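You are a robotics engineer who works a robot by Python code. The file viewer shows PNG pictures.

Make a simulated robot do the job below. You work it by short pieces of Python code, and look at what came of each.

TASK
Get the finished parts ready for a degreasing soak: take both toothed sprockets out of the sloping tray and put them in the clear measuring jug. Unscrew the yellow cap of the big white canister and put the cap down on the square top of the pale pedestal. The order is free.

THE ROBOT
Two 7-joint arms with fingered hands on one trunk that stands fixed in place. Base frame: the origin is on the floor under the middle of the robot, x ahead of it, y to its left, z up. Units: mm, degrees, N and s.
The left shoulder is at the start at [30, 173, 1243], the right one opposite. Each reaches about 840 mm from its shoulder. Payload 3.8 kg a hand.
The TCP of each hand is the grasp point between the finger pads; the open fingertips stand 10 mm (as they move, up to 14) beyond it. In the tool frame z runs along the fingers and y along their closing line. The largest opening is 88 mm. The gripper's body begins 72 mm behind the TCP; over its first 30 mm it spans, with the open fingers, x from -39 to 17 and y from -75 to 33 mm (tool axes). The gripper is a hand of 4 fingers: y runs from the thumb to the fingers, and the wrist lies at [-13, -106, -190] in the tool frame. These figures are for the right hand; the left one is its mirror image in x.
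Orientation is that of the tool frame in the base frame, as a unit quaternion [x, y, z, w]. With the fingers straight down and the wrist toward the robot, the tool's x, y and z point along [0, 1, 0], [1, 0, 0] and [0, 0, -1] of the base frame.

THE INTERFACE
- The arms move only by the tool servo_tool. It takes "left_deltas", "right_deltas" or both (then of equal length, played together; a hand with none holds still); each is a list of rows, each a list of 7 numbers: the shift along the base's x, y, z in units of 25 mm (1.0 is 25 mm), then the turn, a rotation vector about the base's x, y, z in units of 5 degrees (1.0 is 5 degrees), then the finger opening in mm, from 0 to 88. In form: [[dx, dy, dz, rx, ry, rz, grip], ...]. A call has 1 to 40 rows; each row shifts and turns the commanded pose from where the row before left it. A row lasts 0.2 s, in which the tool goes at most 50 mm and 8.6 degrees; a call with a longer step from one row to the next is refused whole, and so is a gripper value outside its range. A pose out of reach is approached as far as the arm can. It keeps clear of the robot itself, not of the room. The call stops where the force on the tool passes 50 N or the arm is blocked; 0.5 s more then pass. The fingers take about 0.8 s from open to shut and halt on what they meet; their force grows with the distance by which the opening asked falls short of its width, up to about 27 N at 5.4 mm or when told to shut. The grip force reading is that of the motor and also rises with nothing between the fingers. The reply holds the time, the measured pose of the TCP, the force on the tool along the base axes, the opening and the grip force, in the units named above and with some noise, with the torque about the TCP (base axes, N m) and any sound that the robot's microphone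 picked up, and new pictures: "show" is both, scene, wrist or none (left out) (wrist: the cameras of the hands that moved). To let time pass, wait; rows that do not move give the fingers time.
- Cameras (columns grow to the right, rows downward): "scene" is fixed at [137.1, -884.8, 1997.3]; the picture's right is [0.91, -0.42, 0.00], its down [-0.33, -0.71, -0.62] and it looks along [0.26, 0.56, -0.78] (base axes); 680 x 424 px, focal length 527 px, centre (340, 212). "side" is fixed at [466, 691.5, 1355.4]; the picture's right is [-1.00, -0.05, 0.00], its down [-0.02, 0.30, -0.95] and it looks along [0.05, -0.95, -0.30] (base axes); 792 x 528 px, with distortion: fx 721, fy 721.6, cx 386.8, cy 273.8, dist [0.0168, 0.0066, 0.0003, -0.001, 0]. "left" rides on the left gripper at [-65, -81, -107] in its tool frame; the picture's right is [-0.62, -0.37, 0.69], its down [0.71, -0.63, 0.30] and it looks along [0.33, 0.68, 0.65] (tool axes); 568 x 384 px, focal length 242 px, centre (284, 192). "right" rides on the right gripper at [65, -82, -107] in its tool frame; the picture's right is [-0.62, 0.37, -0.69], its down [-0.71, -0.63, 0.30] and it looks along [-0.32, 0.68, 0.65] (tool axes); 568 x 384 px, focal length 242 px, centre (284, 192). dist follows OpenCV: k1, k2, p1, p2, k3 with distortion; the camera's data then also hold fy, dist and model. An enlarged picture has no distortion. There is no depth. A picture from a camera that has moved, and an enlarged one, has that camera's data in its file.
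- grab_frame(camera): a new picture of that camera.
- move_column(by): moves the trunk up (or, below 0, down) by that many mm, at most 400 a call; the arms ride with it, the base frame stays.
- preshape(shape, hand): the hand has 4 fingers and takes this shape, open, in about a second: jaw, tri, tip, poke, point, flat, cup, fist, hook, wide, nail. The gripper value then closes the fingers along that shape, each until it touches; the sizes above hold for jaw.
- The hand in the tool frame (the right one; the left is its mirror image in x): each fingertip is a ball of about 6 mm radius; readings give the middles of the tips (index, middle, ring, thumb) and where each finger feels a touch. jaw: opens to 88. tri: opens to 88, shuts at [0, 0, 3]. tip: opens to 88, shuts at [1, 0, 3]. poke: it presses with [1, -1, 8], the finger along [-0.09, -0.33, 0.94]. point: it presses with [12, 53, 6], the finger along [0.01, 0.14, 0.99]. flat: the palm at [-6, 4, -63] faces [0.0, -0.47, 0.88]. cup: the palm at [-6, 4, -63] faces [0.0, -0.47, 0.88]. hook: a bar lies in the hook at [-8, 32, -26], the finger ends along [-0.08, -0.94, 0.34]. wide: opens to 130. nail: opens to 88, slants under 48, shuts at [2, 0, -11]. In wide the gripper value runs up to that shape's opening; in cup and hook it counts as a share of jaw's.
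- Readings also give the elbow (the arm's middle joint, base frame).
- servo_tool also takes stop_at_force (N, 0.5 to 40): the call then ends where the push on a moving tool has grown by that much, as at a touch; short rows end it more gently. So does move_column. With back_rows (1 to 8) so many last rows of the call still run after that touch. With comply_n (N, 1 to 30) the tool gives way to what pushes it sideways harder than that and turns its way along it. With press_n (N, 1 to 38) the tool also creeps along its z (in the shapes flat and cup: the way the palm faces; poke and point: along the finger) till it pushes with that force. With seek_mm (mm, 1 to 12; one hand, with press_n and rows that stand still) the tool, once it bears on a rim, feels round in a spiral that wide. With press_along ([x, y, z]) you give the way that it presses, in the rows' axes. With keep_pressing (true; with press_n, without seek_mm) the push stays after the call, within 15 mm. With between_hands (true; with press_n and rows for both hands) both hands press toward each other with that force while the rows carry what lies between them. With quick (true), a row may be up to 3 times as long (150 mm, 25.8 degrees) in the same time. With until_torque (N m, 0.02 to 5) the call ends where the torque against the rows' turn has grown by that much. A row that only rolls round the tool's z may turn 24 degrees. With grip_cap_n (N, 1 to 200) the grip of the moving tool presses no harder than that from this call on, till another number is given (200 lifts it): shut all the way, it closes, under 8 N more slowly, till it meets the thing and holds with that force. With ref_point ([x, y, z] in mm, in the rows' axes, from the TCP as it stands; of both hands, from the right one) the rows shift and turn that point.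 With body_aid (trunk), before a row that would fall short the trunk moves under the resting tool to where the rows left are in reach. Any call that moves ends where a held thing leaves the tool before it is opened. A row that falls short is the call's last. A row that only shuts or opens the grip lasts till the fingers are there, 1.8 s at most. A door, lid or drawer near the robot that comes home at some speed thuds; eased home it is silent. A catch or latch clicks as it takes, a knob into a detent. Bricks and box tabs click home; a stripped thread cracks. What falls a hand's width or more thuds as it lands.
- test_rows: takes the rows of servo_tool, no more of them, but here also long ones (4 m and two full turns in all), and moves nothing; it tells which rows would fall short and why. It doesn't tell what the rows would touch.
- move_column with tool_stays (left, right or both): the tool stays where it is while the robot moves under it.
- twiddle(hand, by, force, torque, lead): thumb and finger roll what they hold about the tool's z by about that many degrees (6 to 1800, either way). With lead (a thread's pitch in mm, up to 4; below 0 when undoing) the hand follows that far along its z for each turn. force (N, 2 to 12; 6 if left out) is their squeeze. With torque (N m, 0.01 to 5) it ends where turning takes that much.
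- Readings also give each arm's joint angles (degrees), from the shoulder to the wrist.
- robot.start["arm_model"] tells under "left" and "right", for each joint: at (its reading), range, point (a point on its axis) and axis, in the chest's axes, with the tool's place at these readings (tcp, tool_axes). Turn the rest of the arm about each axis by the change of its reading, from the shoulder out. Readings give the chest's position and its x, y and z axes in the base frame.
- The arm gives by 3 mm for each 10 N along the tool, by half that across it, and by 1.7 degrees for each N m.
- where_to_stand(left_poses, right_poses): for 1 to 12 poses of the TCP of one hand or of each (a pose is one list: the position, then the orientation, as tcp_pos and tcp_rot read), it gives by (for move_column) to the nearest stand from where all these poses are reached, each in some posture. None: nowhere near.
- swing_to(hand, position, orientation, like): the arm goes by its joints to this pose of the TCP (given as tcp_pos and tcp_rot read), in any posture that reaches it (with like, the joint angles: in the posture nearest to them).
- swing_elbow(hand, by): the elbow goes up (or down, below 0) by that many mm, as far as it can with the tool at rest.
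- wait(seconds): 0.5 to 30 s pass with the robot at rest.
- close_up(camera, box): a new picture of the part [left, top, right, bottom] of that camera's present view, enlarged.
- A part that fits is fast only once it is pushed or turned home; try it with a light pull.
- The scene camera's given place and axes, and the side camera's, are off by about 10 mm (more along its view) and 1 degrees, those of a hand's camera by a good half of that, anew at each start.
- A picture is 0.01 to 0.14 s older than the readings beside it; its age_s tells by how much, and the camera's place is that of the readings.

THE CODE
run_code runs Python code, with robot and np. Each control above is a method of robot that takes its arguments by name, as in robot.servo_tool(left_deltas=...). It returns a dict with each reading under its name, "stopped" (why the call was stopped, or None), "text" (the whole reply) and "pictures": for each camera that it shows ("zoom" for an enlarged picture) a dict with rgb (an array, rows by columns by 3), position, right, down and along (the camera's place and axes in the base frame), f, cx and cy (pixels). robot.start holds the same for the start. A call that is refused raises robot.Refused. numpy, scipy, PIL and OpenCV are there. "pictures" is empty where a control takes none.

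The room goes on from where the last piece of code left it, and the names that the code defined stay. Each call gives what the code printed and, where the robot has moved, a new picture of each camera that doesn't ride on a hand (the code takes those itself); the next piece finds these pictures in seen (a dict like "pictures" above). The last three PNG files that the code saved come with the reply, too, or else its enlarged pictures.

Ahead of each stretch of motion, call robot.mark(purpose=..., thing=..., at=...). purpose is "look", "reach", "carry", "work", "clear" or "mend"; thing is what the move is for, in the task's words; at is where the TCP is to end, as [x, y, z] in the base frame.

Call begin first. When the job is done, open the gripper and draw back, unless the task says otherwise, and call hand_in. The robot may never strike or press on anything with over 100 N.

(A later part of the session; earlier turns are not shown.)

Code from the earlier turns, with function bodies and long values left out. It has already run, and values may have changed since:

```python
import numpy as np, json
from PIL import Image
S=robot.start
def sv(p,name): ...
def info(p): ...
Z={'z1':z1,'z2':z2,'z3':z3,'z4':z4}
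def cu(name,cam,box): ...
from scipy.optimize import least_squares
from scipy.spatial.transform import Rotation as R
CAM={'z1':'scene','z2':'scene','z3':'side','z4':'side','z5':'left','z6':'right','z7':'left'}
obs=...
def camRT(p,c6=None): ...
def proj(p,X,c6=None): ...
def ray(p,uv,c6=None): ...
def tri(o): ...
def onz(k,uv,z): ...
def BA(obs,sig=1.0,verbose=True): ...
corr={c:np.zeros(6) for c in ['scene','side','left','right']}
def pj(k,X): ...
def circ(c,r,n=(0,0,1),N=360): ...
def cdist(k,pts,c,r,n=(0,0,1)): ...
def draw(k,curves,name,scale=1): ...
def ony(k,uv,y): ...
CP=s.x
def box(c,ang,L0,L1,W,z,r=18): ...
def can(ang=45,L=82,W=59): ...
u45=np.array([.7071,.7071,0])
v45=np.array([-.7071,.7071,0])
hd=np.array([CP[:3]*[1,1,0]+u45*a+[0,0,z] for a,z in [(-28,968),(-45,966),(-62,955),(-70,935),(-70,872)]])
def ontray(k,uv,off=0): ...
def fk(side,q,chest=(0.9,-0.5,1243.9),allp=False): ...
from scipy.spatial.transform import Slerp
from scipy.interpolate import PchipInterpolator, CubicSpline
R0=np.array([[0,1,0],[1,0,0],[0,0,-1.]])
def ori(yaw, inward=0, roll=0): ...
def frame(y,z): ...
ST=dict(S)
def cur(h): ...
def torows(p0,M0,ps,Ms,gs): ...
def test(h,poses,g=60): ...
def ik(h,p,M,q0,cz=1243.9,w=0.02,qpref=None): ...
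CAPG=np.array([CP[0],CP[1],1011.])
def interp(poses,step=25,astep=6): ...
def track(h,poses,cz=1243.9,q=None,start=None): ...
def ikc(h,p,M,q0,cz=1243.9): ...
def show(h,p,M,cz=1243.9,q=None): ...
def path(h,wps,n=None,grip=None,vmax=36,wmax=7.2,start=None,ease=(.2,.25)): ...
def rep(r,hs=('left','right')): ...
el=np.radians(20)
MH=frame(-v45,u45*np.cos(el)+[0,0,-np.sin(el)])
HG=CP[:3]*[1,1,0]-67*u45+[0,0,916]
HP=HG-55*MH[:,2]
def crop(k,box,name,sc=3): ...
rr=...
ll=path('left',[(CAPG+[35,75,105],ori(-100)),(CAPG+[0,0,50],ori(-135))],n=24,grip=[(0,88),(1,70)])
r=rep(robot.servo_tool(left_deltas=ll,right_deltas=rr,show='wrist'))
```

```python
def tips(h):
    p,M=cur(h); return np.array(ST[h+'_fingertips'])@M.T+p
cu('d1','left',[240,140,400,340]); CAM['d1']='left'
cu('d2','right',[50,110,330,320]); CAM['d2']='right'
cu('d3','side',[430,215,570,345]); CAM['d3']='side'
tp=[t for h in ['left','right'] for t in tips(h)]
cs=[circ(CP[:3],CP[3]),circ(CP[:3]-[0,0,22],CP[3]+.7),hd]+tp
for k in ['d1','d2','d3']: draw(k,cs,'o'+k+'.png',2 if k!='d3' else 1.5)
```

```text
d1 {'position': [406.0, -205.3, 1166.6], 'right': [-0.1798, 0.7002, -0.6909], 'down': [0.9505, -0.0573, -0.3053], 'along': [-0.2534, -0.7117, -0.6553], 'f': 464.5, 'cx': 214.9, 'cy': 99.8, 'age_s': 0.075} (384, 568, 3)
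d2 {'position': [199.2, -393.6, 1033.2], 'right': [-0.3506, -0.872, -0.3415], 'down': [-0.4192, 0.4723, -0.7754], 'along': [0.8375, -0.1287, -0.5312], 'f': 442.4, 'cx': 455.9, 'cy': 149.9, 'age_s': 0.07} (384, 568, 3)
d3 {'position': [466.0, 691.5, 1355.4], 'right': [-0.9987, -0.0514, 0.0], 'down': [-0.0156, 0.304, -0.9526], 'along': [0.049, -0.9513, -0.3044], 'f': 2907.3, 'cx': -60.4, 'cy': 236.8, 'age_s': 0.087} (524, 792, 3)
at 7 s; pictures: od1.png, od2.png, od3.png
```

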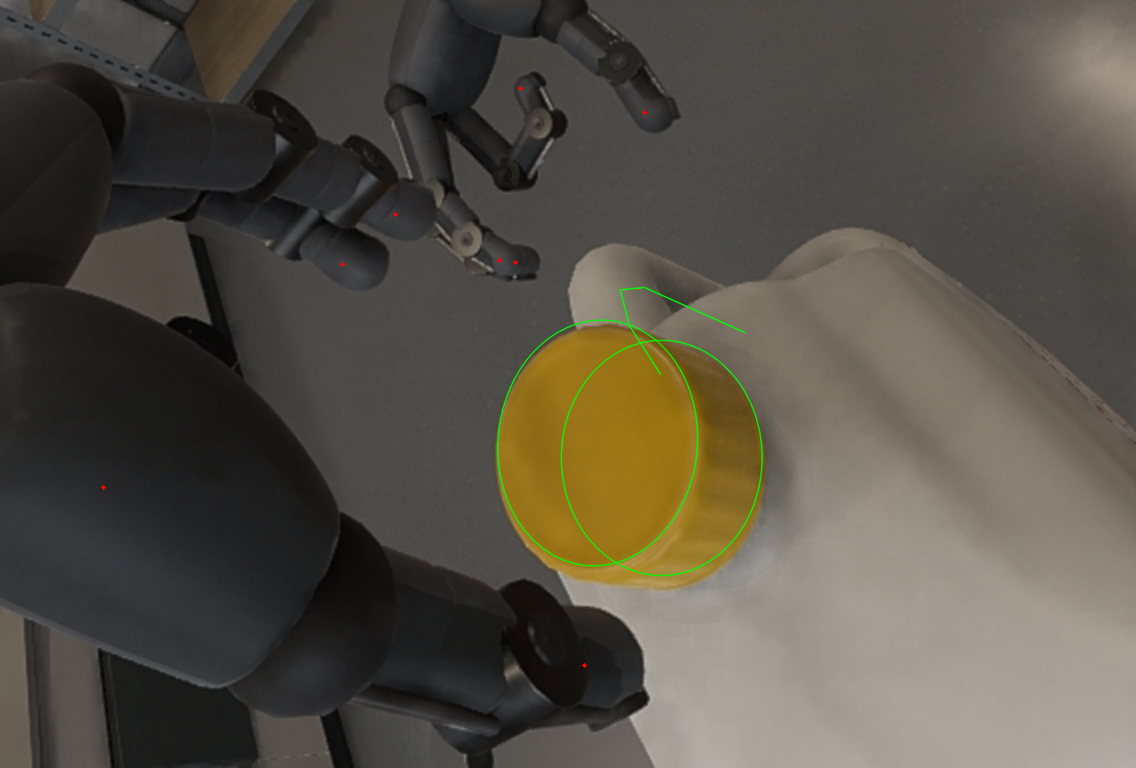

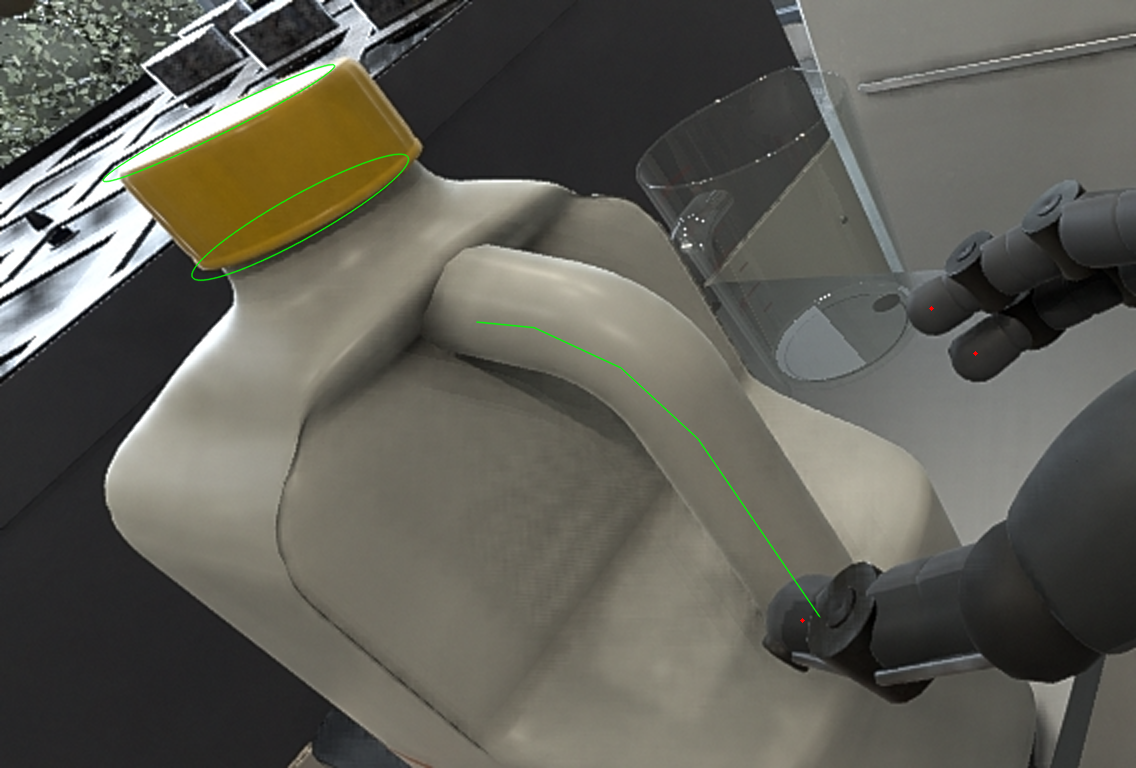

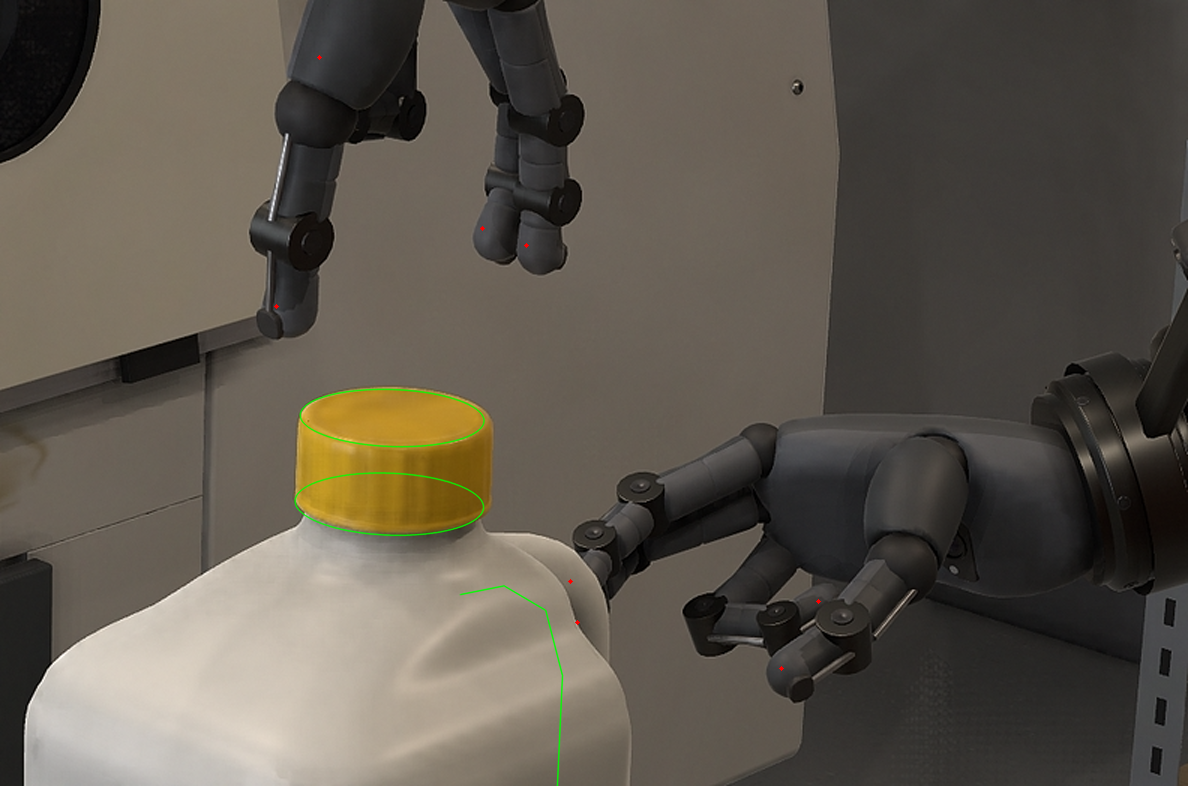

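```python
TL,TR=tips('left'),tips('right')
known=[('d3',(291/1.5,312/1.5),TL[3]),('d3',(541/1.5,250/1.5),TL[0]),('d3',(497/1.5,240/1.5),TL[1]),('d3',(791/1.5,675/1.5),TR[3]),
 ('d1',(204,105),TL[0]),('d1',(178.5,129),TL[1]),('d1',(299,327),TL[3]),('d1',(327.5,56.5),TR[3]),('d1',(258.5,131),TR[0]),
 ('d2',(467.5,154),TR[0]),('d2',(488.5,177),TR[1]),('d2',(400,306),TR[3])]
obs['cap'].update({'d1':(300,226),'d2':(117.5,58),'d3':(264,278)})
obs['H4']['d2']=(443,151.5)
def BA(obs,known,sig=1.0,verbose=True,only=None):
    names=list(obs); cams=list(corr)
    x0=np.concatenate([corr[c] for c in cams]+[tri(obs[n]) for n in names])
    pri={'scene':[7,7,12,.6,.6,.6],'side':[7,7,12,.6,.6,.6],'left':[4,4,6,.4,.4,.4],'right':[4,4,6,.4,.4,.4]}
    def f(x):
        r=[]
        for i,c in enumerate(cams): r+=list(x[6*i:6*i+6]/pri[c])
        P={n:x[24+3*j:27+3*j] for j,n in enumerate(names)}
        for n in names:
            for k,uv in obs[n].items():
                i=cams.index(CAM[k]); r+=list((proj(Z[k],P[n],x[6*i:6*i+6])-uv)/1.5)
        for k,uv,X in known:
            i=cams.index(CAM[k]); s_=1.0*Z[k]['f']/np.linalg.norm(X-Z[k]['position']); r+=list((proj(Z[k],X,x[6*i:6*i+6])-uv)/s_)
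        hz=[P[n][2] for n in names if n[0]=='H']; r+=list((np.array(hz)-np.mean(hz))/0.3)
        return np.array(r)
    s=least_squares(f,x0)
    for i,c in enumerate(cams): corr[c]=s.x[6*i:6*i+6]
    P={n:s.x[24+3*j:27+3*j] for j,n in enumerate(names)}
    C=np.linalg.inv(s.jac.T@s.jac); sd=np.sqrt(np.diag(C))
    if verbose:
        for c in cams: print(c,corr[c].round(2))
        for j,n in enumerate(names):
            if only is None or n in only: print(n,P[n].round(1),sd[24+3*j:27+3*j].round(1),{k:(proj(Z[k],P[n],corr[CAM[k]])-uv).round(1).tolist() for k,uv in obs[n].items()})
        print('known',[(k,(pj(k,X)-uv).round(1).tolist()) for k,uv,X in known])
    return P
P=BA(obs,known)
# handle: centre line of the straight part
def line_fit(x):
    o=[]
    for k,uv in [('d2',(358,226)),('d2',(400,290)),('c1',(290,262)),('c1',(291,285))]:
        t,d=ray(Z[k],uv,corr[CAM[k]]); n=np.array([-d[1],d[0]]);n/=np.linalg.norm(n); o.append(n@(x-t[:2]))
    return o
s=least_squares(line_fit,[345,-360]);print('handle',s.x,np.round(s.fun,1),(s.x-P['cap'][:2])@u45[:2],(s.x-P['cap'][:2])@v45[:2])
```

```text
scene [ 4.71 -3.99 -0.14 -0.47  0.12  0.79]
side [-3.49  2.85 -8.88 -0.21 -0.27 -0.16]
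left [-1.   -2.51  1.5  -0.26  0.76  0.12]
right [ -3.31   2.03 -12.99  -0.06  -0.07  -0.12]
H1 [ 554.2 -127.5  749.2] [1.5 1.4 2. ] {'z1': [0.3, -0.1], 'z6': [-0.3, -0.5], 'z7': [0.4, -0.2]}
H2 [ 658.7 -233.   749.2] [1.8 1.6 2. ] {'z1': [0.0, -0.0], 'z6': [-0.3, 0.3], 'z7': [-0.1, -0.2]}
H3 [ 763.  -338.   749.2] [2.3 1.8 2. ] {'z1': [0.3, 0.6], 'z6': [-0.4, 0.1], 'z7': [-0.2, 0.3]}
H4 [ 657.5 -443.8  749.2] [1.8 1.6 2. ] {'z1': [0.4, -0.1], 'z6': [0.5, 0.7], 'z3': [0.2, -0.3], 'd2': [-0.8, 0.7]}
H5 [ 553.1 -547.9  749.2] [1.6 2.2 2. ] {'z1': [-0.0, -0.1], 'z6': [0.6, -0.0], 'z3': [0.2, 0.4]}
H6 [ 448.1 -442.7  749.2] [1.6 1.9 2. ] {'z1': [-0.1, -0.3], 'z6': [0.3, 0.3]}
cap [ 397.6 -311.4 1021. ] [0.4 0.7 0.7] {'z1': [1.0, -0.3], 'z6': [1.5, -1.7], 'z3': [0.4, 2.0], 'd1': [-1.0, -1.6], 'd2': [-0.6, -0.4], 'd3': [-0.2, 1.2]}
A [638.5  40.5 956.2] [1.2 0.9 1.7] {'z2': [-0.1, -0.8], 'z4': [0.6, 0.6], 'z5': [-0.0, -1.2]}
B [767.3  41.3 967.2] [1.8 1.1 1.8] {'z2': [0.0, 0.3], 'z4': [0.4, 0.3], 'z5': [-1.0, -0.6]}
a1 [722.4  58.1 926.8] [1.6 1.  1.9] {'z2': [-1.2, 0.0], 'z5': [0.6, -0.5], 'z4': [-0.6, -0.1]}
a2 [721.1 -42.3 936. ] [1.5 0.9 1.7] {'z2': [1.1, 0.3], 'z5': [-0.7, 0.8], 'z4': [0.6, -0.2]}
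a3 [620.9 -41.9 928.1] [1.1 0.8 1.6] {'z2': [-0.5, -0.0], 'z5': [0.3, -0.0], 'z4': [-0.5, -0.1]}
b3 [749.6 -41.1 938.4] [1.6 1.  1.8] {'z2': [-0.6, 0.9], 'z5': [0.5, 1.2], 'z4': [-1.0, -0.9]}
b2 [850.3 -40.7 946.7] [2.1 1.3 1.9] {'z2': [0.2, -0.2], 'z4': [0.2, 0.1]}
b1 [851.4  57.8 938.7] [2.6 1.7 2.7] {'z2': [0.2, -0.4], 'z5': [0.5, 0.2]}
known [('d3', [0.4, -0.2]), ('d3', [-0.8, 0.7]), ('d3', [-0.5, -4.1]), ('d3', [1.0, -2.8]), ('d1', [2.2, 0.9]), ('d1', [0.7, 1.9]), ('d1', [3.7, 4.5]), ('d1', [1.3, -0.2]), ('d1', [-3.2, -0.5]), ('d2', [-2.0, 0.7]), ('d2', [-1.0, -0.1]), ('d2', [2.4, 3.4])]
handle [ 347.22528113 -360.79667155] [ 0.2 -0.2 -0.1  0.1] -70.52460180364511 0.687636263617447
at 7 s; pictures: none, as the robot has not moved
```

```python
CAPG=np.array([397.6,-311.4,1012.5]); HG=np.array([347.0,-361.0,917.])
rr=path('right',[(HG,MH)],n=7,grip=[(0,56),(1,46)],ease=(.3,.5))
ll=path('left',[(CAPG,ori(-135))],n=7,grip=[(0,70),(1,62)],ease=(.3,.5))
t=robot.test_rows(left_deltas=ll,right_deltas=rr)['text'];print(t)
if t.startswith('every row'):
    robot.mark(purpose='reach',thing='yellow cap (left hand) and canister handle (right hand)',at=CAPG.tolist())
    r=rep(robot.servo_tool(left_deltas=ll,right_deltas=rr))
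    if not r['stopped']:
        z6=[0]*6
        r=rep(robot.servo_tool(left_deltas=[z6+[0]],right_deltas=[z6+[0]],show='wrist')); print(r['text'])
        for k in ['left','right']: sv(r['pictures'][k],k+'2.png')
```

```text
every row is in reach
left fingertips at the last pose, as now bent (base frame): [[363.0, -336.0, 1010.0], [373.0, -347.0, 1010.0], [416.0, -323.0, 1060.0], [427.0, -282.0, 1010.0]]
right fingertips at the last pose, as now bent (base frame): [[375.0, -381.0, 923.0], [371.0, -384.0, 910.0], [307.0, -392.0, 913.0], [325.0, -335.0, 916.0]]
t 9.1 stopped None
  left [397.0, -311.6, 1012.5] yaw -135.4 z [-0.001  0.003 -1.   ] F [0.4, -0.1, 0.1] M [0.04, 0.02, 0.03] w 63.8 gf 0.1
   tips [[-7.8, 36.9, 3.6], [8.0, 37.4, 2.7], [20.7, -6.3, -46.4], [0.1, -37.1, 3.2]] q [-27.7, 98.7, 54.3, 30.6, -36.6, 75.7, -84.7] elb [295.9, -15.4, 1234.4]
  right [348.0, -361.7, 916.7] yaw -44.9 z [ 0.663  0.668 -0.339] F [0.5, 0.0, 0.4] M [-0.01, 0.0, 0.0] w 46.4 gf 0.1
   tips [[7.2, 29.7, 2.6], [-6.4, 28.7, 3.1], [-21.8, -6.1, -46.7], [-0.4, -29.1, 2.5]] q [-64.1, -82.6, -129.9, 117.7, 85.3, 21.7, -130.1] elb [-86.4, -463.7, 1154.6]
  extra {"left joints allow a turn about the tool's z of": [0.0, -150.0], "right joints allow a turn about the tool's z of": [180.0, -80.0]}
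t 11.0 stopped None
  left [397.1, -312.1, 1012.3] yaw -135.2 z [-0.001 -0.002 -1.   ] F [-0.8, -2.6, -0.2] M [-0.03, 0.01, 0.09] w 33.8 gf 27.4
   tips [[-8.0, 24.8, 4.2], [6.7, 24.9, 2.7], [21.1, -5.9, -50.8], [-0.8, -27.4, 2.9]] q [-27.7, 98.7, 54.3, 30.6, -36.6, 75.5, -84.6] elb [295.9, -15.4, 1234.4]
  right [348.6, -360.9, 917.1] yaw -44.8 z [ 0.663  0.668 -0.338] F [1.0, 2.1, 1.6] M [-0.07, -0.07, 0.04] w 16.1 gf 27.2
   tips [[6.1, 14.9, 3.0], [-8.7, 15.2, 3.2], [-21.5, -5.2, -51.1], [0.3, -14.9, 1.5]] q [-64.1, -82.7, -129.8, 117.8, 85.4, 21.6, -130.4] elb [-86.4, -463.7, 1154.6]
  extra {'left_mean force': [-0.39, -0.6, 0.02], 'left_touch': [[-7.1, 22.3, 4.0], [6.8, 21.9, 2.6], None, [0.5, -24.1, 2.6]], 'right_mean force': [0.32, 0.11, 0.35], 'right_touch': [[6.9, 12.6, 1.0], [-9.5, 11.9, 2.7], None, [-0.2, -12.4, 1.1]], "left joints allow a turn about the tool's z of": [0.0, -150.0], "right joints allow a turn about the tool's z of": [180.0, -80.0]}
time: 11.0
left_tcp_pos: [397.1, -312.1, 1012.3]
left_tcp_rot: [0.923, -0.384, 0.0, 0.001]
left_ft_force: [-0.8, -2.6, -0.2]
left_mean force: [-0.39, -0.6, 0.02]
left_moment: [-0.03, 0.01, 0.09]
left_grip_width: 33.8
left_finger_force: 27.4
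left_shape: tri
left_fingertips: [[-8.0, 24.8, 4.2], [6.7, 24.9, 2.7], [21.1, -5.9, -50.8], [-0.8, -27.4, 2.9]]
left_touch: [[-7.1, 22.3, 4.0], [6.8, 21.9, 2.6], -, [0.5, -24.1, 2.6]]
left_joint angles: [-27.7, 98.7, 54.3, 30.6, -36.6, 75.5, -84.6]
left_elbow: [295.9, -15.4, 1234.4]
right_tcp_pos: [348.6, -360.9, 917.1]
right_tcp_rot: [0.756, 0.314, 0.531, -0.222]
right_ft_force: [1.0, 2.1, 1.6]
right_mean force: [0.32, 0.11, 0.35]
right_moment: [-0.07, -0.07, 0.04]
right_grip_width: 16.1
right_finger_force: 27.2
right_shape: tri
right_fingertips: [[6.1, 14.9, 3.0], [-8.7, 15.2, 3.2], [-21.5, -5.2, -51.1], [0.3, -14.9, 1.5]]
right_touch: [[6.9, 12.6, 1.0], [-9.5, 11.9, 2.7], -, [-0.2, -12.4, 1.1]]
right_joint angles: [-64.1, -82.7, -129.8, 117.8, 85.4, 21.6, -130.4]
right_elbow: [-86.4, -463.7, 1154.6]
left joints allow a turn about the tool's z of: [0.0, -150.0]
right joints allow a turn about the tool's z of: [180.0, -80.0]
trunk travel left (down, up): [-250.0, 340.0]
chest position: [0.0, -0.4, 1241.3]
chest axes: [[1.0, 0.0001, -0.0002], [-0.0001, 1.0, 0.0002], [0.0002, -0.0002, 1.0]]
at 11 s; pictures: scene, side, left2.png, right2.png
```

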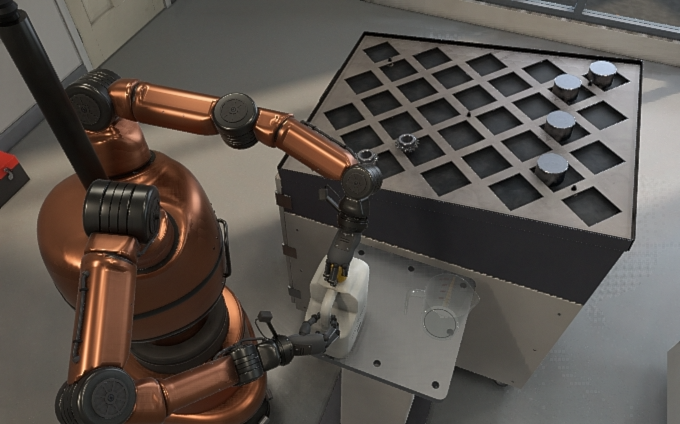

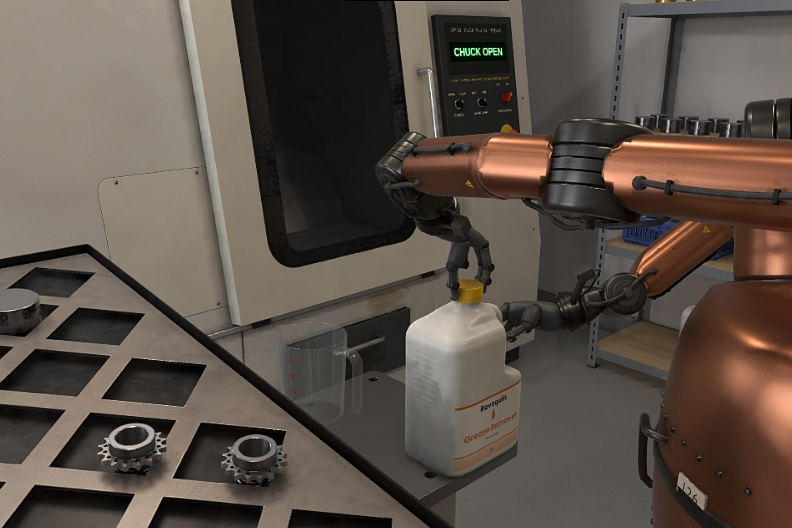

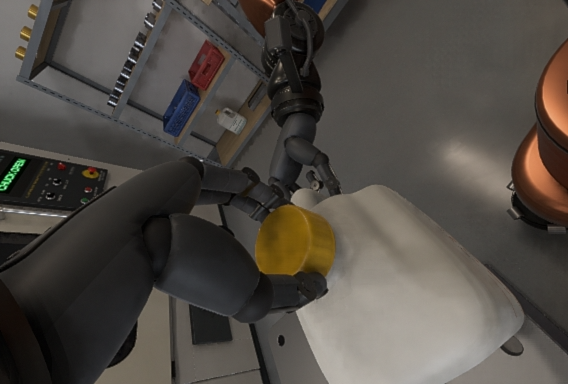

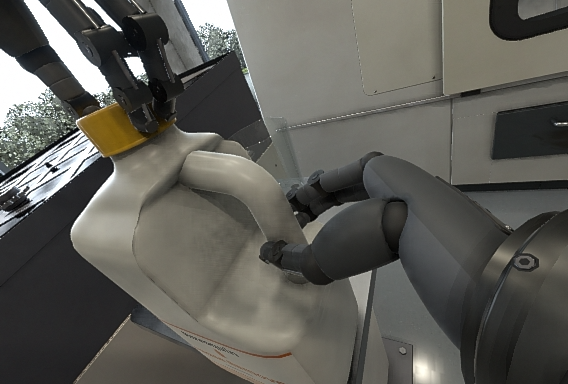

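```python
cu('e0','left',[230,180,370,310]); CAM['e0']='left'
def turnrows(angs,pitch=3.0,g=0): return [[0,0,a/360*pitch/25,0,0,a/5,g] for a in angs]
full=turnrows([2,4,5,6,6,6,6]+[7.5]*14+[6,4])
print(robot.test_rows(left_deltas=full)['text'])
robot.mark(purpose='work',thing='unscrew the yellow cap',at=CAPG.tolist())
r=rep(robot.servo_tool(left_deltas=turnrows([2,4,5,6,6,6,6]),until_torque=2.0)); print(r['text'][-400:])
cu('e1','left',[230,180,370,310]); CAM['e1']='left'
```

```text
e0 {'position': [409.0, -206.5, 1118.7], 'right': [-0.177, 0.6997, -0.6921], 'down': [0.9503, -0.0614, -0.3051], 'along': [-0.256, -0.7118, -0.6541], 'f': 714.7, 'cx': 236.7, 'cy': 35.4, 'age_s': 0.072} (384, 568, 3)
every row is in reach
left fingertips at the last pose, as now bent (base frame): [[423.0, -313.0, 1011.0], [419.0, -299.0, 1012.0], [386.0, -293.0, 1066.0], [371.0, -320.0, 1012.0]]
t 12.9 stopped None
  left [397.6, -313.3, 1012.2] yaw -100.7 z [-0.003 -0.01  -1.   ] F [3.3, -4.2, -0.9] M [-0.04, -0.02, -0.02] w 31.9 gf 27.3
   tips [[-6.9, 25.8, 4.0], [9.5, 24.5, 2.9], [21.2, -3.3, -54.1], [-9.3, -26.6, 1.4]] q [-18.0, 84.4, 43.2, 67.9, -43.6, 37.6, -39.6] elb [331.7, 61.3, 1289.9]
  right [349.2, -361.6, 916.0] yaw -44.8 z [ 0.664  0.666 -0.34 ] F [0.7, 1.8, 4.4] M [-0.1, -0.07, 0.05] w 16.1 gf 27.2
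   tips [[6.1, 14.9, 3.0], [-9.1, 16.1, 2.6], [-20.3, -4.0, -55.2], [0.3, -14.9, 1.5]] q [-64.4, -82.9, -130.1, 117.2, 84.4, 22.2, -129.8] elb [-85.4, -463.5, 1152.8]
  extra {'left_touch': [[-6.8, 22.2, 3.8], [7.6, 20.6, 3.1], None, [-7.3, -22.9, 2.4]], 'right_touch': [[5.6, 12.0, 1.6], [-9.1, 12.9, 3.5], None, [-0.5, -11.8, 1.8]], "left joints allow a turn about the tool's z of": [30.0, -110.0]}
ht_touch: [[5.6, 12.0, 1.6], [-9.1, 12.9, 3.5], -, [-0.5, -11.8, 1.8]]
right_joint angles: [-64.4, -82.9, -130.1, 117.2, 84.4, 22.2, -129.8]
right_elbow: [-85.4, -463.5, 1152.8]
left joints allow a turn about the tool's z of: [30.0, -110.0]
trunk travel left (down, up): [-250.0, 340.0]
chest position: [1.9, -1.6, 1243.8]
chest axes: [[1.0, 0.0, -0.0006], [0.0, 1.0, 0.0005], [0.0006, -0.0005, 1.0]]
e1 {'position': [350.2, -219.2, 1118.9], 'right': [-0.5423, 0.4721, -0.6949], 'down': [0.818, 0.4854, -0.3086], 'along': [0.1916, -0.7358, -0.6494], 'f': 714.7, 'cx': 236.7, 'cy': 35.4, 'age_s': 0.079} (384, 568, 3)
at 13 s; pictures: scene, side, e0.png, e1.png
```

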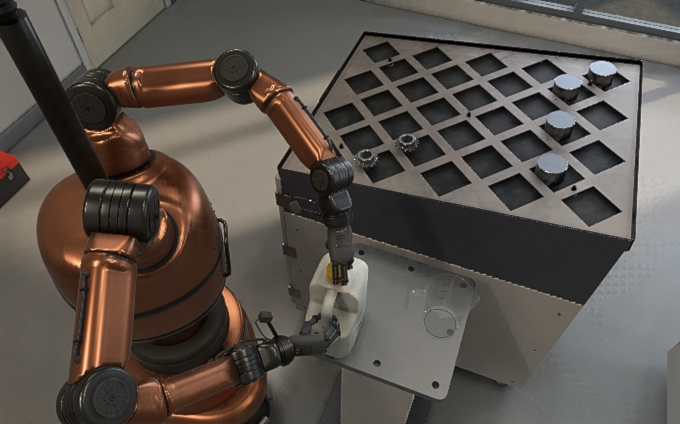

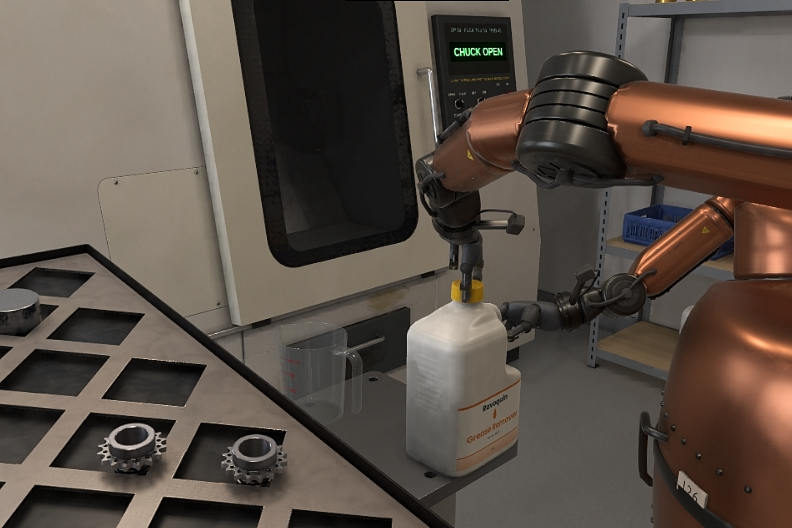

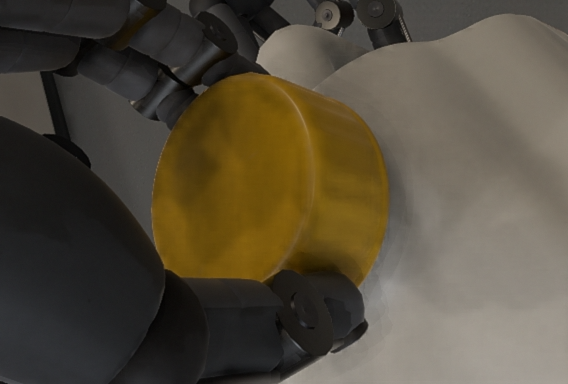

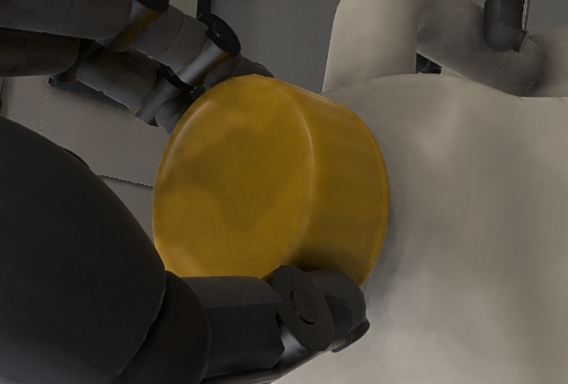

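```python
rows=turnrows([4,7]+[8]*12+[6,3],pitch=3.5)
t=robot.test_rows(left_deltas=rows)['text'];print(t)
if t.startswith('every row'):
    r=rep(robot.servo_tool(left_deltas=rows,until_torque=1.0))
    cu('e2','left',[230,180,370,310]); CAM['e2']='left'
    cu('e3','side',[420,250,540,340]); CAM['e3']='side'
```

```text
every row is in reach
left fingertips at the last pose, as now bent (base frame): [[424.0, -312.0, 1011.0], [417.0, -297.0, 1012.0], [387.0, -293.0, 1070.0], [374.0, -328.0, 1013.0]]
t 16.4 stopped None
  left [395.8, -311.1, 1014.2] yaw 15.8 z [-0.003 -0.    -1.   ] F [0.8, -1.5, -0.4] M [-0.02, -0.03, -0.05] w 30.4 gf 26.9
   tips [[-9.2, 22.9, 4.3], [8.0, 23.9, 2.7], [21.2, -3.3, -54.1], [0.5, -27.9, 3.3]] q [-80.7, 89.3, -40.6, 62.5, -2.8, 47.2, 84.6] elb [105.3, -129.9, 1333.5]
  right [348.9, -361.1, 916.4] yaw -44.8 z [ 0.664  0.666 -0.34 ] F [2.0, 2.5, 4.7] M [0.0, 0.0, 0.03] w 16.4 gf 27.1
   tips [[6.1, 14.9, 3.0], [-9.1, 16.1, 2.6], [-20.3, -4.0, -55.2], [-0.6, -14.1, 1.8]] q [-64.4, -82.9, -130.0, 117.3, 84.6, 22.1, -129.8] elb [-85.4, -463.5, 1152.8]
  extra {'left_touch': [[-8.9, 19.7, 3.8], [6.9, 21.1, 3.3], None, [1.1, -24.9, 3.0]], 'right_touch': [[4.9, 12.1, 2.3], [-8.8, 13.7, 3.0], None, [-1.2, -11.3, 2.0]], "left joints allow a turn about the tool's z of": [150.0, 0.0]}
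e2 {'position': [336.8, -395.8, 1121.4], 'right': [-0.1856, -0.6983, -0.6912], 'down': [-0.8014, 0.5147, -0.3048], 'along': [0.5687, 0.4973, -0.6551], 'f': 714.7, 'cx': 236.7, 'cy': 35.4, 'age_s': 0.076} (384, 568, 3)
e3 {'position': [466.0, 691.5, 1355.4], 'right': [-0.9987, -0.0514, 0.0], 'down': [-0.0156, 0.304, -0.9526], 'along': [0.049, -0.9513, -0.3044], 'f': 4198.2, 'cx': -146.8, 'cy': 138.5, 'age_s': 0.088} (524, 792, 3)
at 16 s; pictures: scene, side, e2.png, e3.png
```

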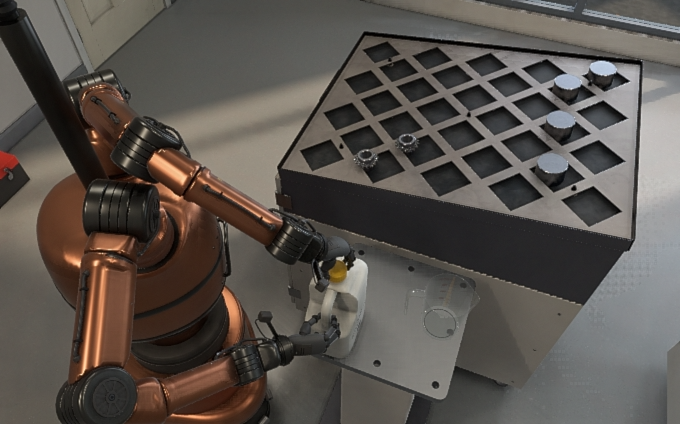

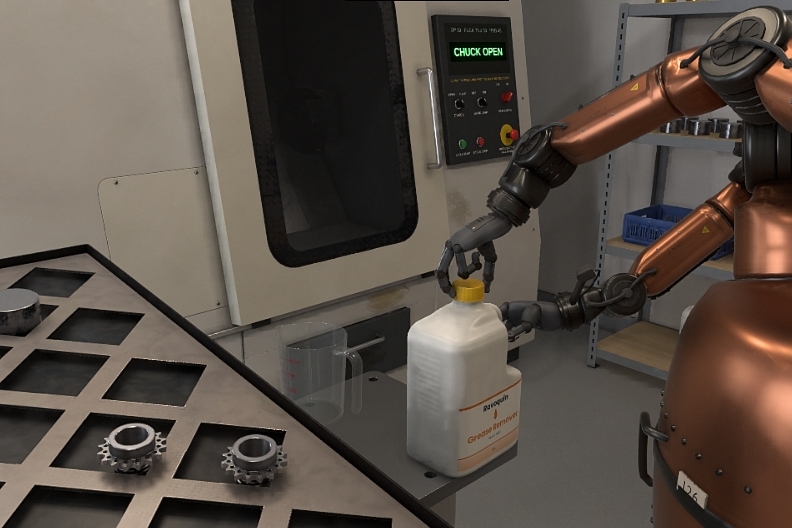

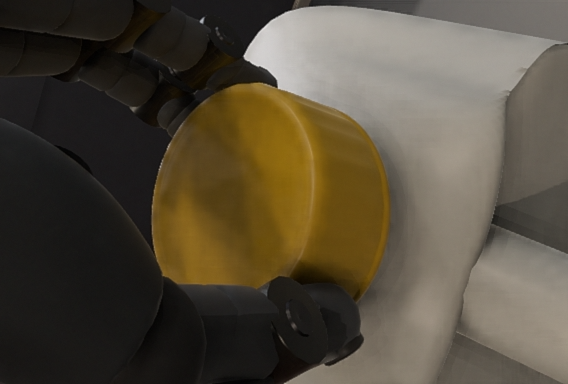

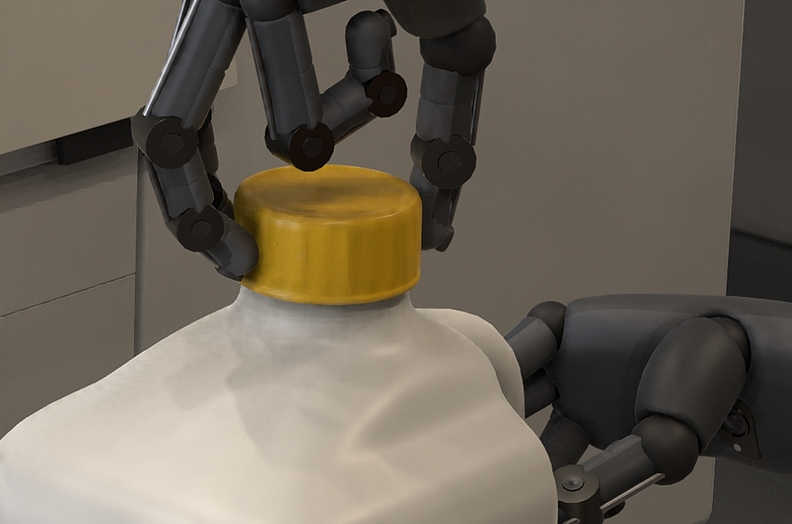

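```python
def capcentre(h='left',R_=None):
    pts=np.array([t[:2] for t in ST[h+'_touch'] if t is not None]); 
    s=least_squares(lambda c:np.r_[np.linalg.norm(pts-c,axis=1)-23.5,0.05*c],[0,0]); p,M=cur(h); return p+M[:,:2]@s.x,s.x
cc,ct=capcentre(); print(cc,ct)
p,M=cur('left'); d=(cc-p)*[1,1,0]
back=[[d[0]/25*.5,d[1]/25*.5,0,0,0,0,58],[d[0]/25*.5,d[1]/25*.5,0,0,0,0,60]]
back=[[0,0,0,0,0,0,60]]+[[d[0]/25,d[1]/25,0,0,0,-5/5,60]]+[[0,0,0,0,0,-a/5,60] for a in [9]+[12]*10+[9,5]]
t=robot.test_rows(left_deltas=back)['text'];print(t)
if t.startswith('every row'):
    r=rep(robot.servo_tool(left_deltas=back,))
    if not r['stopped']:
        r=rep(robot.servo_tool(left_deltas=[[0]*6+[0]]))
        print(capcentre())
```

```text
[ 394.04182895 -310.56991706 1014.20471772] [ 0.99006102 -1.54659457]
every row is in reach
left fingertips at the last pose, as now bent (base frame): [[373.0, -322.0, 1011.0], [385.0, -335.0, 1012.0], [413.0, -323.0, 1070.0], [414.0, -291.0, 1012.0]]
t 20.4 stopped None
  left [394.5, -313.4, 1014.0] yaw -132.1 z [-0.006 -0.004 -1.   ] F [0.1, 1.3, 0.1] M [0.01, 0.02, -0.02] w 60.4 gf 0.0
   tips [[-8.6, 36.8, 4.1], [8.1, 36.5, 3.0], [21.1, -5.3, -46.9], [-0.2, -37.9, 1.4]] q [-24.4, 97.3, 55.8, 37.9, -39.4, 71.0, -79.3] elb [304.8, 5.6, 1239.2]
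  right [349.5, -360.6, 917.4] yaw -44.8 z [ 0.664  0.666 -0.34 ] F [2.8, 1.5, 3.9] M [0.02, -0.03, 0.01] w 16.4 gf 26.6
   tips [[6.1, 14.9, 3.0], [-9.1, 16.1, 2.6], [-20.3, -4.0, -55.2], [-0.6, -14.1, 1.8]] q [-64.4, -83.0, -130.0, 117.3, 84.7, 22.0, -129.9] elb [-85.4, -463.5, 1152.8]
  extra {'right_touch': [[5.5, 12.5, 2.6], [-9.2, 12.8, 3.2], None, [-1.0, -11.0, 1.8]], "left joints allow a turn about the tool's z of": [0.0, -170.0]}
t 21.7 stopped None
  left [395.0, -313.3, 1013.6] yaw -131.9 z [-0.001 -0.004 -1.   ] F [-0.2, 0.8, 0.4] M [0.01, -0.01, -0.03] w 40.8 gf 27.6
   tips [[-7.1, 26.3, 3.6], [7.5, 26.3, 3.5], [21.1, -5.3, -46.9], [-0.3, -27.8, 3.9]] q [-24.4, 97.2, 55.7, 38.1, -39.5, 70.8, -79.0] elb [307.8, 5.8, 1242.2]
  right [350.6, -361.9, 916.8] yaw -44.8 z [ 0.665  0.666 -0.338] F [7.0, 0.5, 4.9] M [-0.12, -0.04, 0.04] w 15.6 gf 27.4
   tips [[9.2, 13.0, 2.8], [-14.7, 15.6, 3.6], [-20.3, -4.0, -55.2], [-0.6, -14.1, 1.8]] q [-64.4, -82.9, -130.0, 117.3, 84.5, 22.1, -129.9] elb [-85.4, -463.5, 1152.8]
  extra {'left_mean force': [0.0, -0.39, -0.01], 'left_touch': [[-5.3, 22.9, 4.8], [5.7, 22.4, 3.3], None, [0.2, -23.5, 2.8]], 'right_mean force': [3.53, 1.42, 3.98], 'right_touch': [[8.7, 11.0, 1.4], [-14.8, 11.6, 2.6], None, [-2.0, -12.1, 2.6]], "left joints allow a turn about the tool's z of": [0.0, -170.0]}
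(array([ 394.41384368, -312.61220659, 1013.59827067]), array([-0.89570603, -0.11980277]))
at 22 s; pictures: scene, side
```

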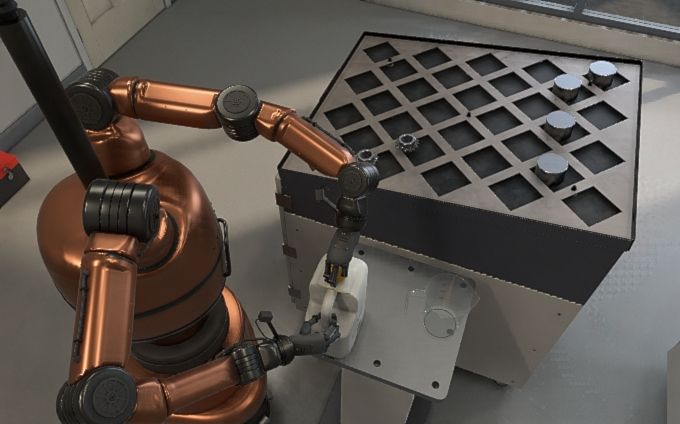

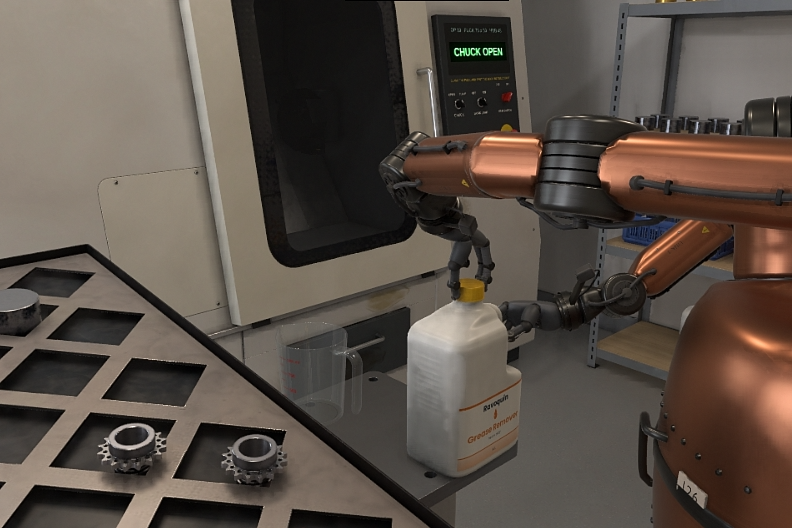

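```python
cu('e4','right',[50,90,370,340]); CAM['e4']='right'
cu('e5','side',[380,270,550,485]); CAM['e5']='side'
draw('e5',can(),'oe5.png'); draw('c2',can(),'oc2.png')
sv(Z['e4'],'e4.png')
```

```text
e4 {'position': [234.7, -359.3, 1015.2], 'right': [-0.3434, -0.8722, -0.3481], 'down': [-0.4122, 0.4731, -0.7787], 'along': [0.8439, -0.1239, -0.522], 'f': 371.6, 'cx': 397.7, 'cy': 156.7, 'age_s': 0.091} (384, 568, 3)
e5 {'position': [466.0, 691.5, 1355.4], 'right': [-0.9987, -0.0514, 0.0], 'down': [-0.0156, 0.304, -0.9526], 'along': [0.049, -0.9513, -0.3044], 'f': 1760.4, 'cx': 205.0, 'cy': 9.2, 'age_s': 0.075} (524, 792, 3)
at 22 s; pictures: oe5.png, oc2.png, e4.png
```

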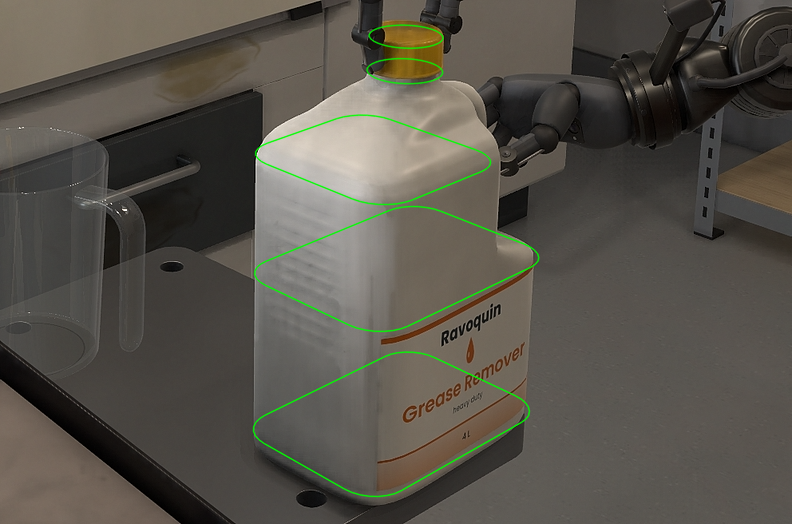

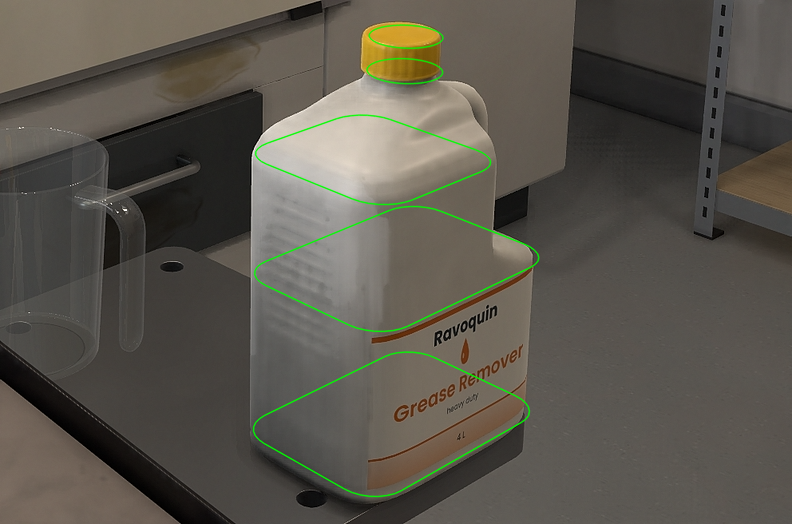

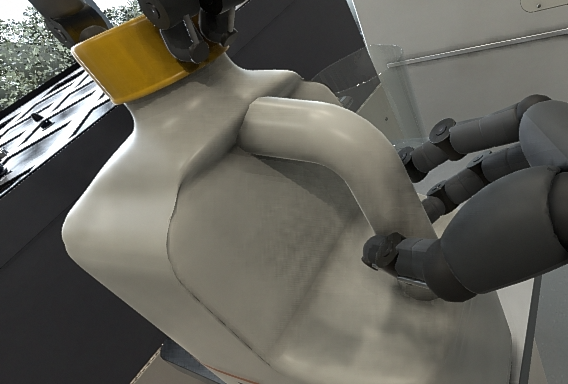

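```python
rows=turnrows([3,6]+[8]*16+[6,3],pitch=3.5)
t=robot.test_rows(left_deltas=rows)['text'];print(t)
if t.startswith('every row'):
    r=rep(robot.servo_tool(left_deltas=rows,press_n=2.5,press_along=[0,0,1])); print(r['text'][:300])
    cu('e3','side',[420,240,540,330]); CAM['e3']='side'
```

```text
every row is in reach
left fingertips at the last pose, as now bent (base frame): [[422.0, -312.0, 1013.0], [418.0, -297.0, 1014.0], [384.0, -292.0, 1064.0], [368.0, -318.0, 1014.0]]
t 26.1 stopped None
  left [395.7, -311.8, 1018.6] yaw 13.9 z [-0.001 -0.004 -1.   ] F [0.8, 0.4, -0.5] M [0.0, -0.02, -0.02] w 34.4 gf 18.8
   tips [[-8.7, 25.8, 4.0], [6.5, 25.1, 3.8], [20.2, -2.5, -55.9], [-0.8, -26.6, 1.8]] q [-81.9, 88.5, -41.6, 64.8, -1.1, 45.0, 81.9] elb [98.8, -131.6, 1335.7]
  right [348.6, -359.9, 918.3] yaw -44.7 z [ 0.663  0.668 -0.337] F [1.3, 2.2, 5.4] M [-0.05, -0.03, 0.0] w 16.0 gf 27.8
   tips [[4.2, 13.9, 2.5], [-8.6, 15.0, 3.2], [-20.3, -4.0, -55.2], [-1.6, -15.2, 2.2]] q [-64.2, -82.9, -130.0, 117.4, 84.6, 22.0, -129.9] elb [-83.7, -463.9, 1156.2]
  extra {'left_touch': [[-5.3, 21.4, 2.5], [5.9, 22.2, 3.4], None, [-0.5, -24.4, 2.3]], 'right_touch': [[2.6, 10.4, 2.2], [-9.1, 12.1, 2.5], None, [-2.2, -11.9, 2.1]], "left joints allow a turn about the tool's z of": [150.0, 0.0]}
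time: 26.1
left_tcp_pos: [395.7, -311.8, 1018.6]
left_tcp_rot: [0.616, 0.787, -0.002, 0.001]
left_ft_force: [0.8, 0.4, -0.5]
left_moment: [0.0, -0.02, -0.02]
left_grip_width: 34.4
left_finger_force: 18.8
left_shape: tri
left_fingertips: [[-8.7, 25.8, 4.0], [6.5, 25.1, 3.8], [20.2, -2.5, -55.9], [-0.
e3 {'position': [466.0, 691.5, 1355.4], 'right': [-0.9987, -0.0514, 0.0], 'down': [-0.0156, 0.304, -0.9526], 'along': [0.049, -0.9513, -0.3044], 'f': 4198.2, 'cx': -146.8, 'cy': 196.6, 'age_s': 0.091} (524, 792, 3)
at 26 s; pictures: scene, side, e3.png
```

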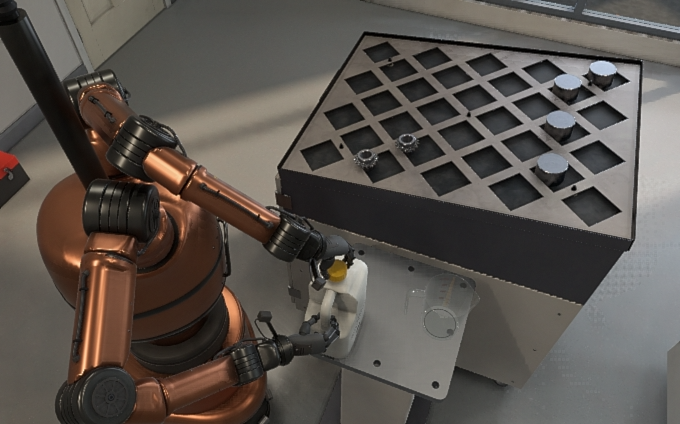

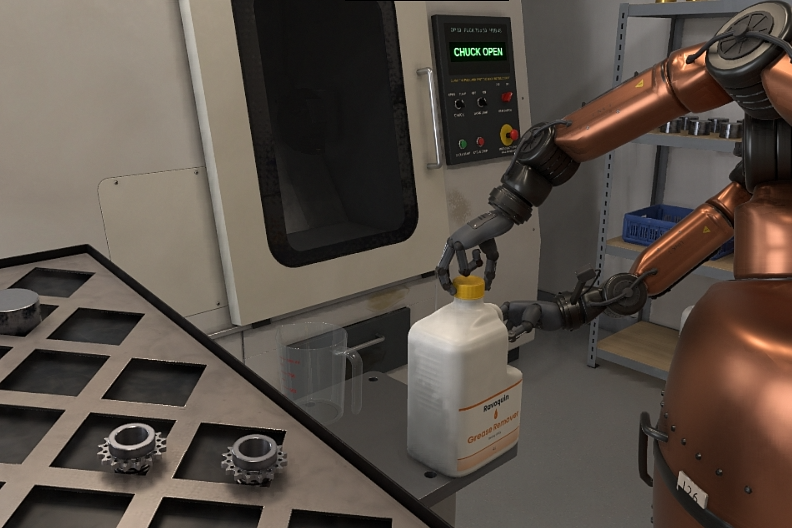

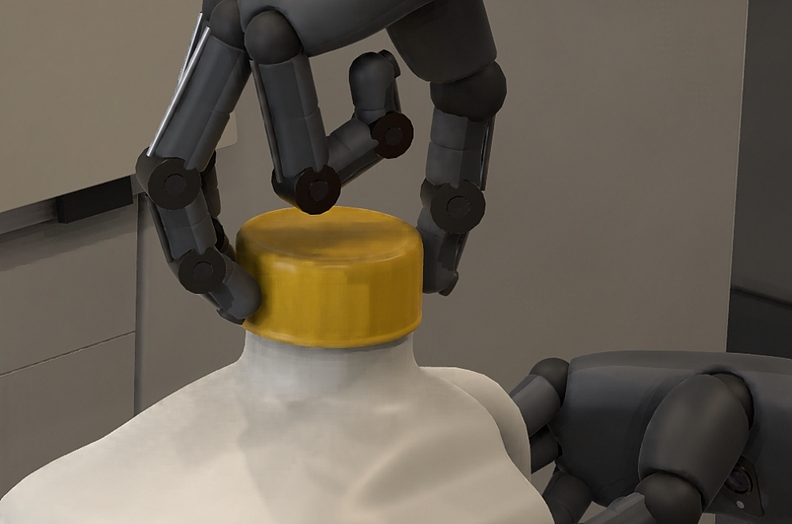

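```python
robot.mark(purpose='work',thing='lift the yellow cap off the neck',at=[395.7,-311.8,1045])
r=rep(robot.servo_tool(left_deltas=[[0,0,d/25,0,0,0,0] for d in [2,3,4,5,5,5,4]],stop_at_force=5)); print(r['text'][:200])
cu('e3','side',[420,230,540,320]); CAM['e3']='side'
```

```text
t 27.9 stopped None
  left [394.7, -310.5, 1047.8] yaw 13.6 z [-0.001 -0.004 -1.   ] F [-0.4, 0.3, -0.5] M [-0.01, -0.01, 0.01] w 35.0 gf 19.0
   tips [[-8.7, 25.8, 4.0], [6.5, 25.1, 3.8], [21.1, -3.2, -54.7], [0.1, -27.6, 1.7]] q [-82.3, 85.3, -41.9, 65.4, -1.7, 47.0, 80.4] elb [98.6, -125.8, 1351.7]
  right [347.8, -361.0, 918.3] yaw -44.8 z [ 0.667  0.666 -0.335] F [2.5, 0.8, 7.7] M [-0.08, -0.12, 0.07] w 17.8 gf 26.9
   tips [[3.4, 12.7, 2.7], [-13.5, 13.8, 1.9], [-20.3, -4.0, -55.2], [-3.2, -16.1, 2.2]] q [-64.3, -82.8, -129.9, 117.5, 84.4, 22.2, -129.8] elb [-87.3, -463.3, 1155.8]
  extra {'left_touch': [[-6.4, 22.5, 2.7], [6.2, 22.2, 2.8], None, [0.4, -24.4, 1.9]], 'right_touch': [[2.3, 9.8, 1.5], [-14.7, 11.1, 3.1], None, [-3.0, -12.6, 0.7]], "left joints allow a turn about the tool's z of": [150.0, -10.0]}
time: 27.9
left_tcp_pos: [394.7, -310.5, 1047.8]
left_tcp_rot: [0.618, 0.786, -0.002, 0.001]
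left_ft_force: [-0.4, 0.3, -0.5]
left_moment: [-0.01, -0.01, 0.01]
left_grip_width: 35.0
left_finger_force:
e3 {'position': [466.0, 691.5, 1355.4], 'right': [-0.9987, -0.0514, 0.0], 'down': [-0.0156, 0.304, -0.9526], 'along': [0.049, -0.9513, -0.3044], 'f': 4198.2, 'cx': -146.8, 'cy': 254.7, 'age_s': 0.065} (524, 792, 3)
at 28 s; pictures: scene, side, e3.png
```

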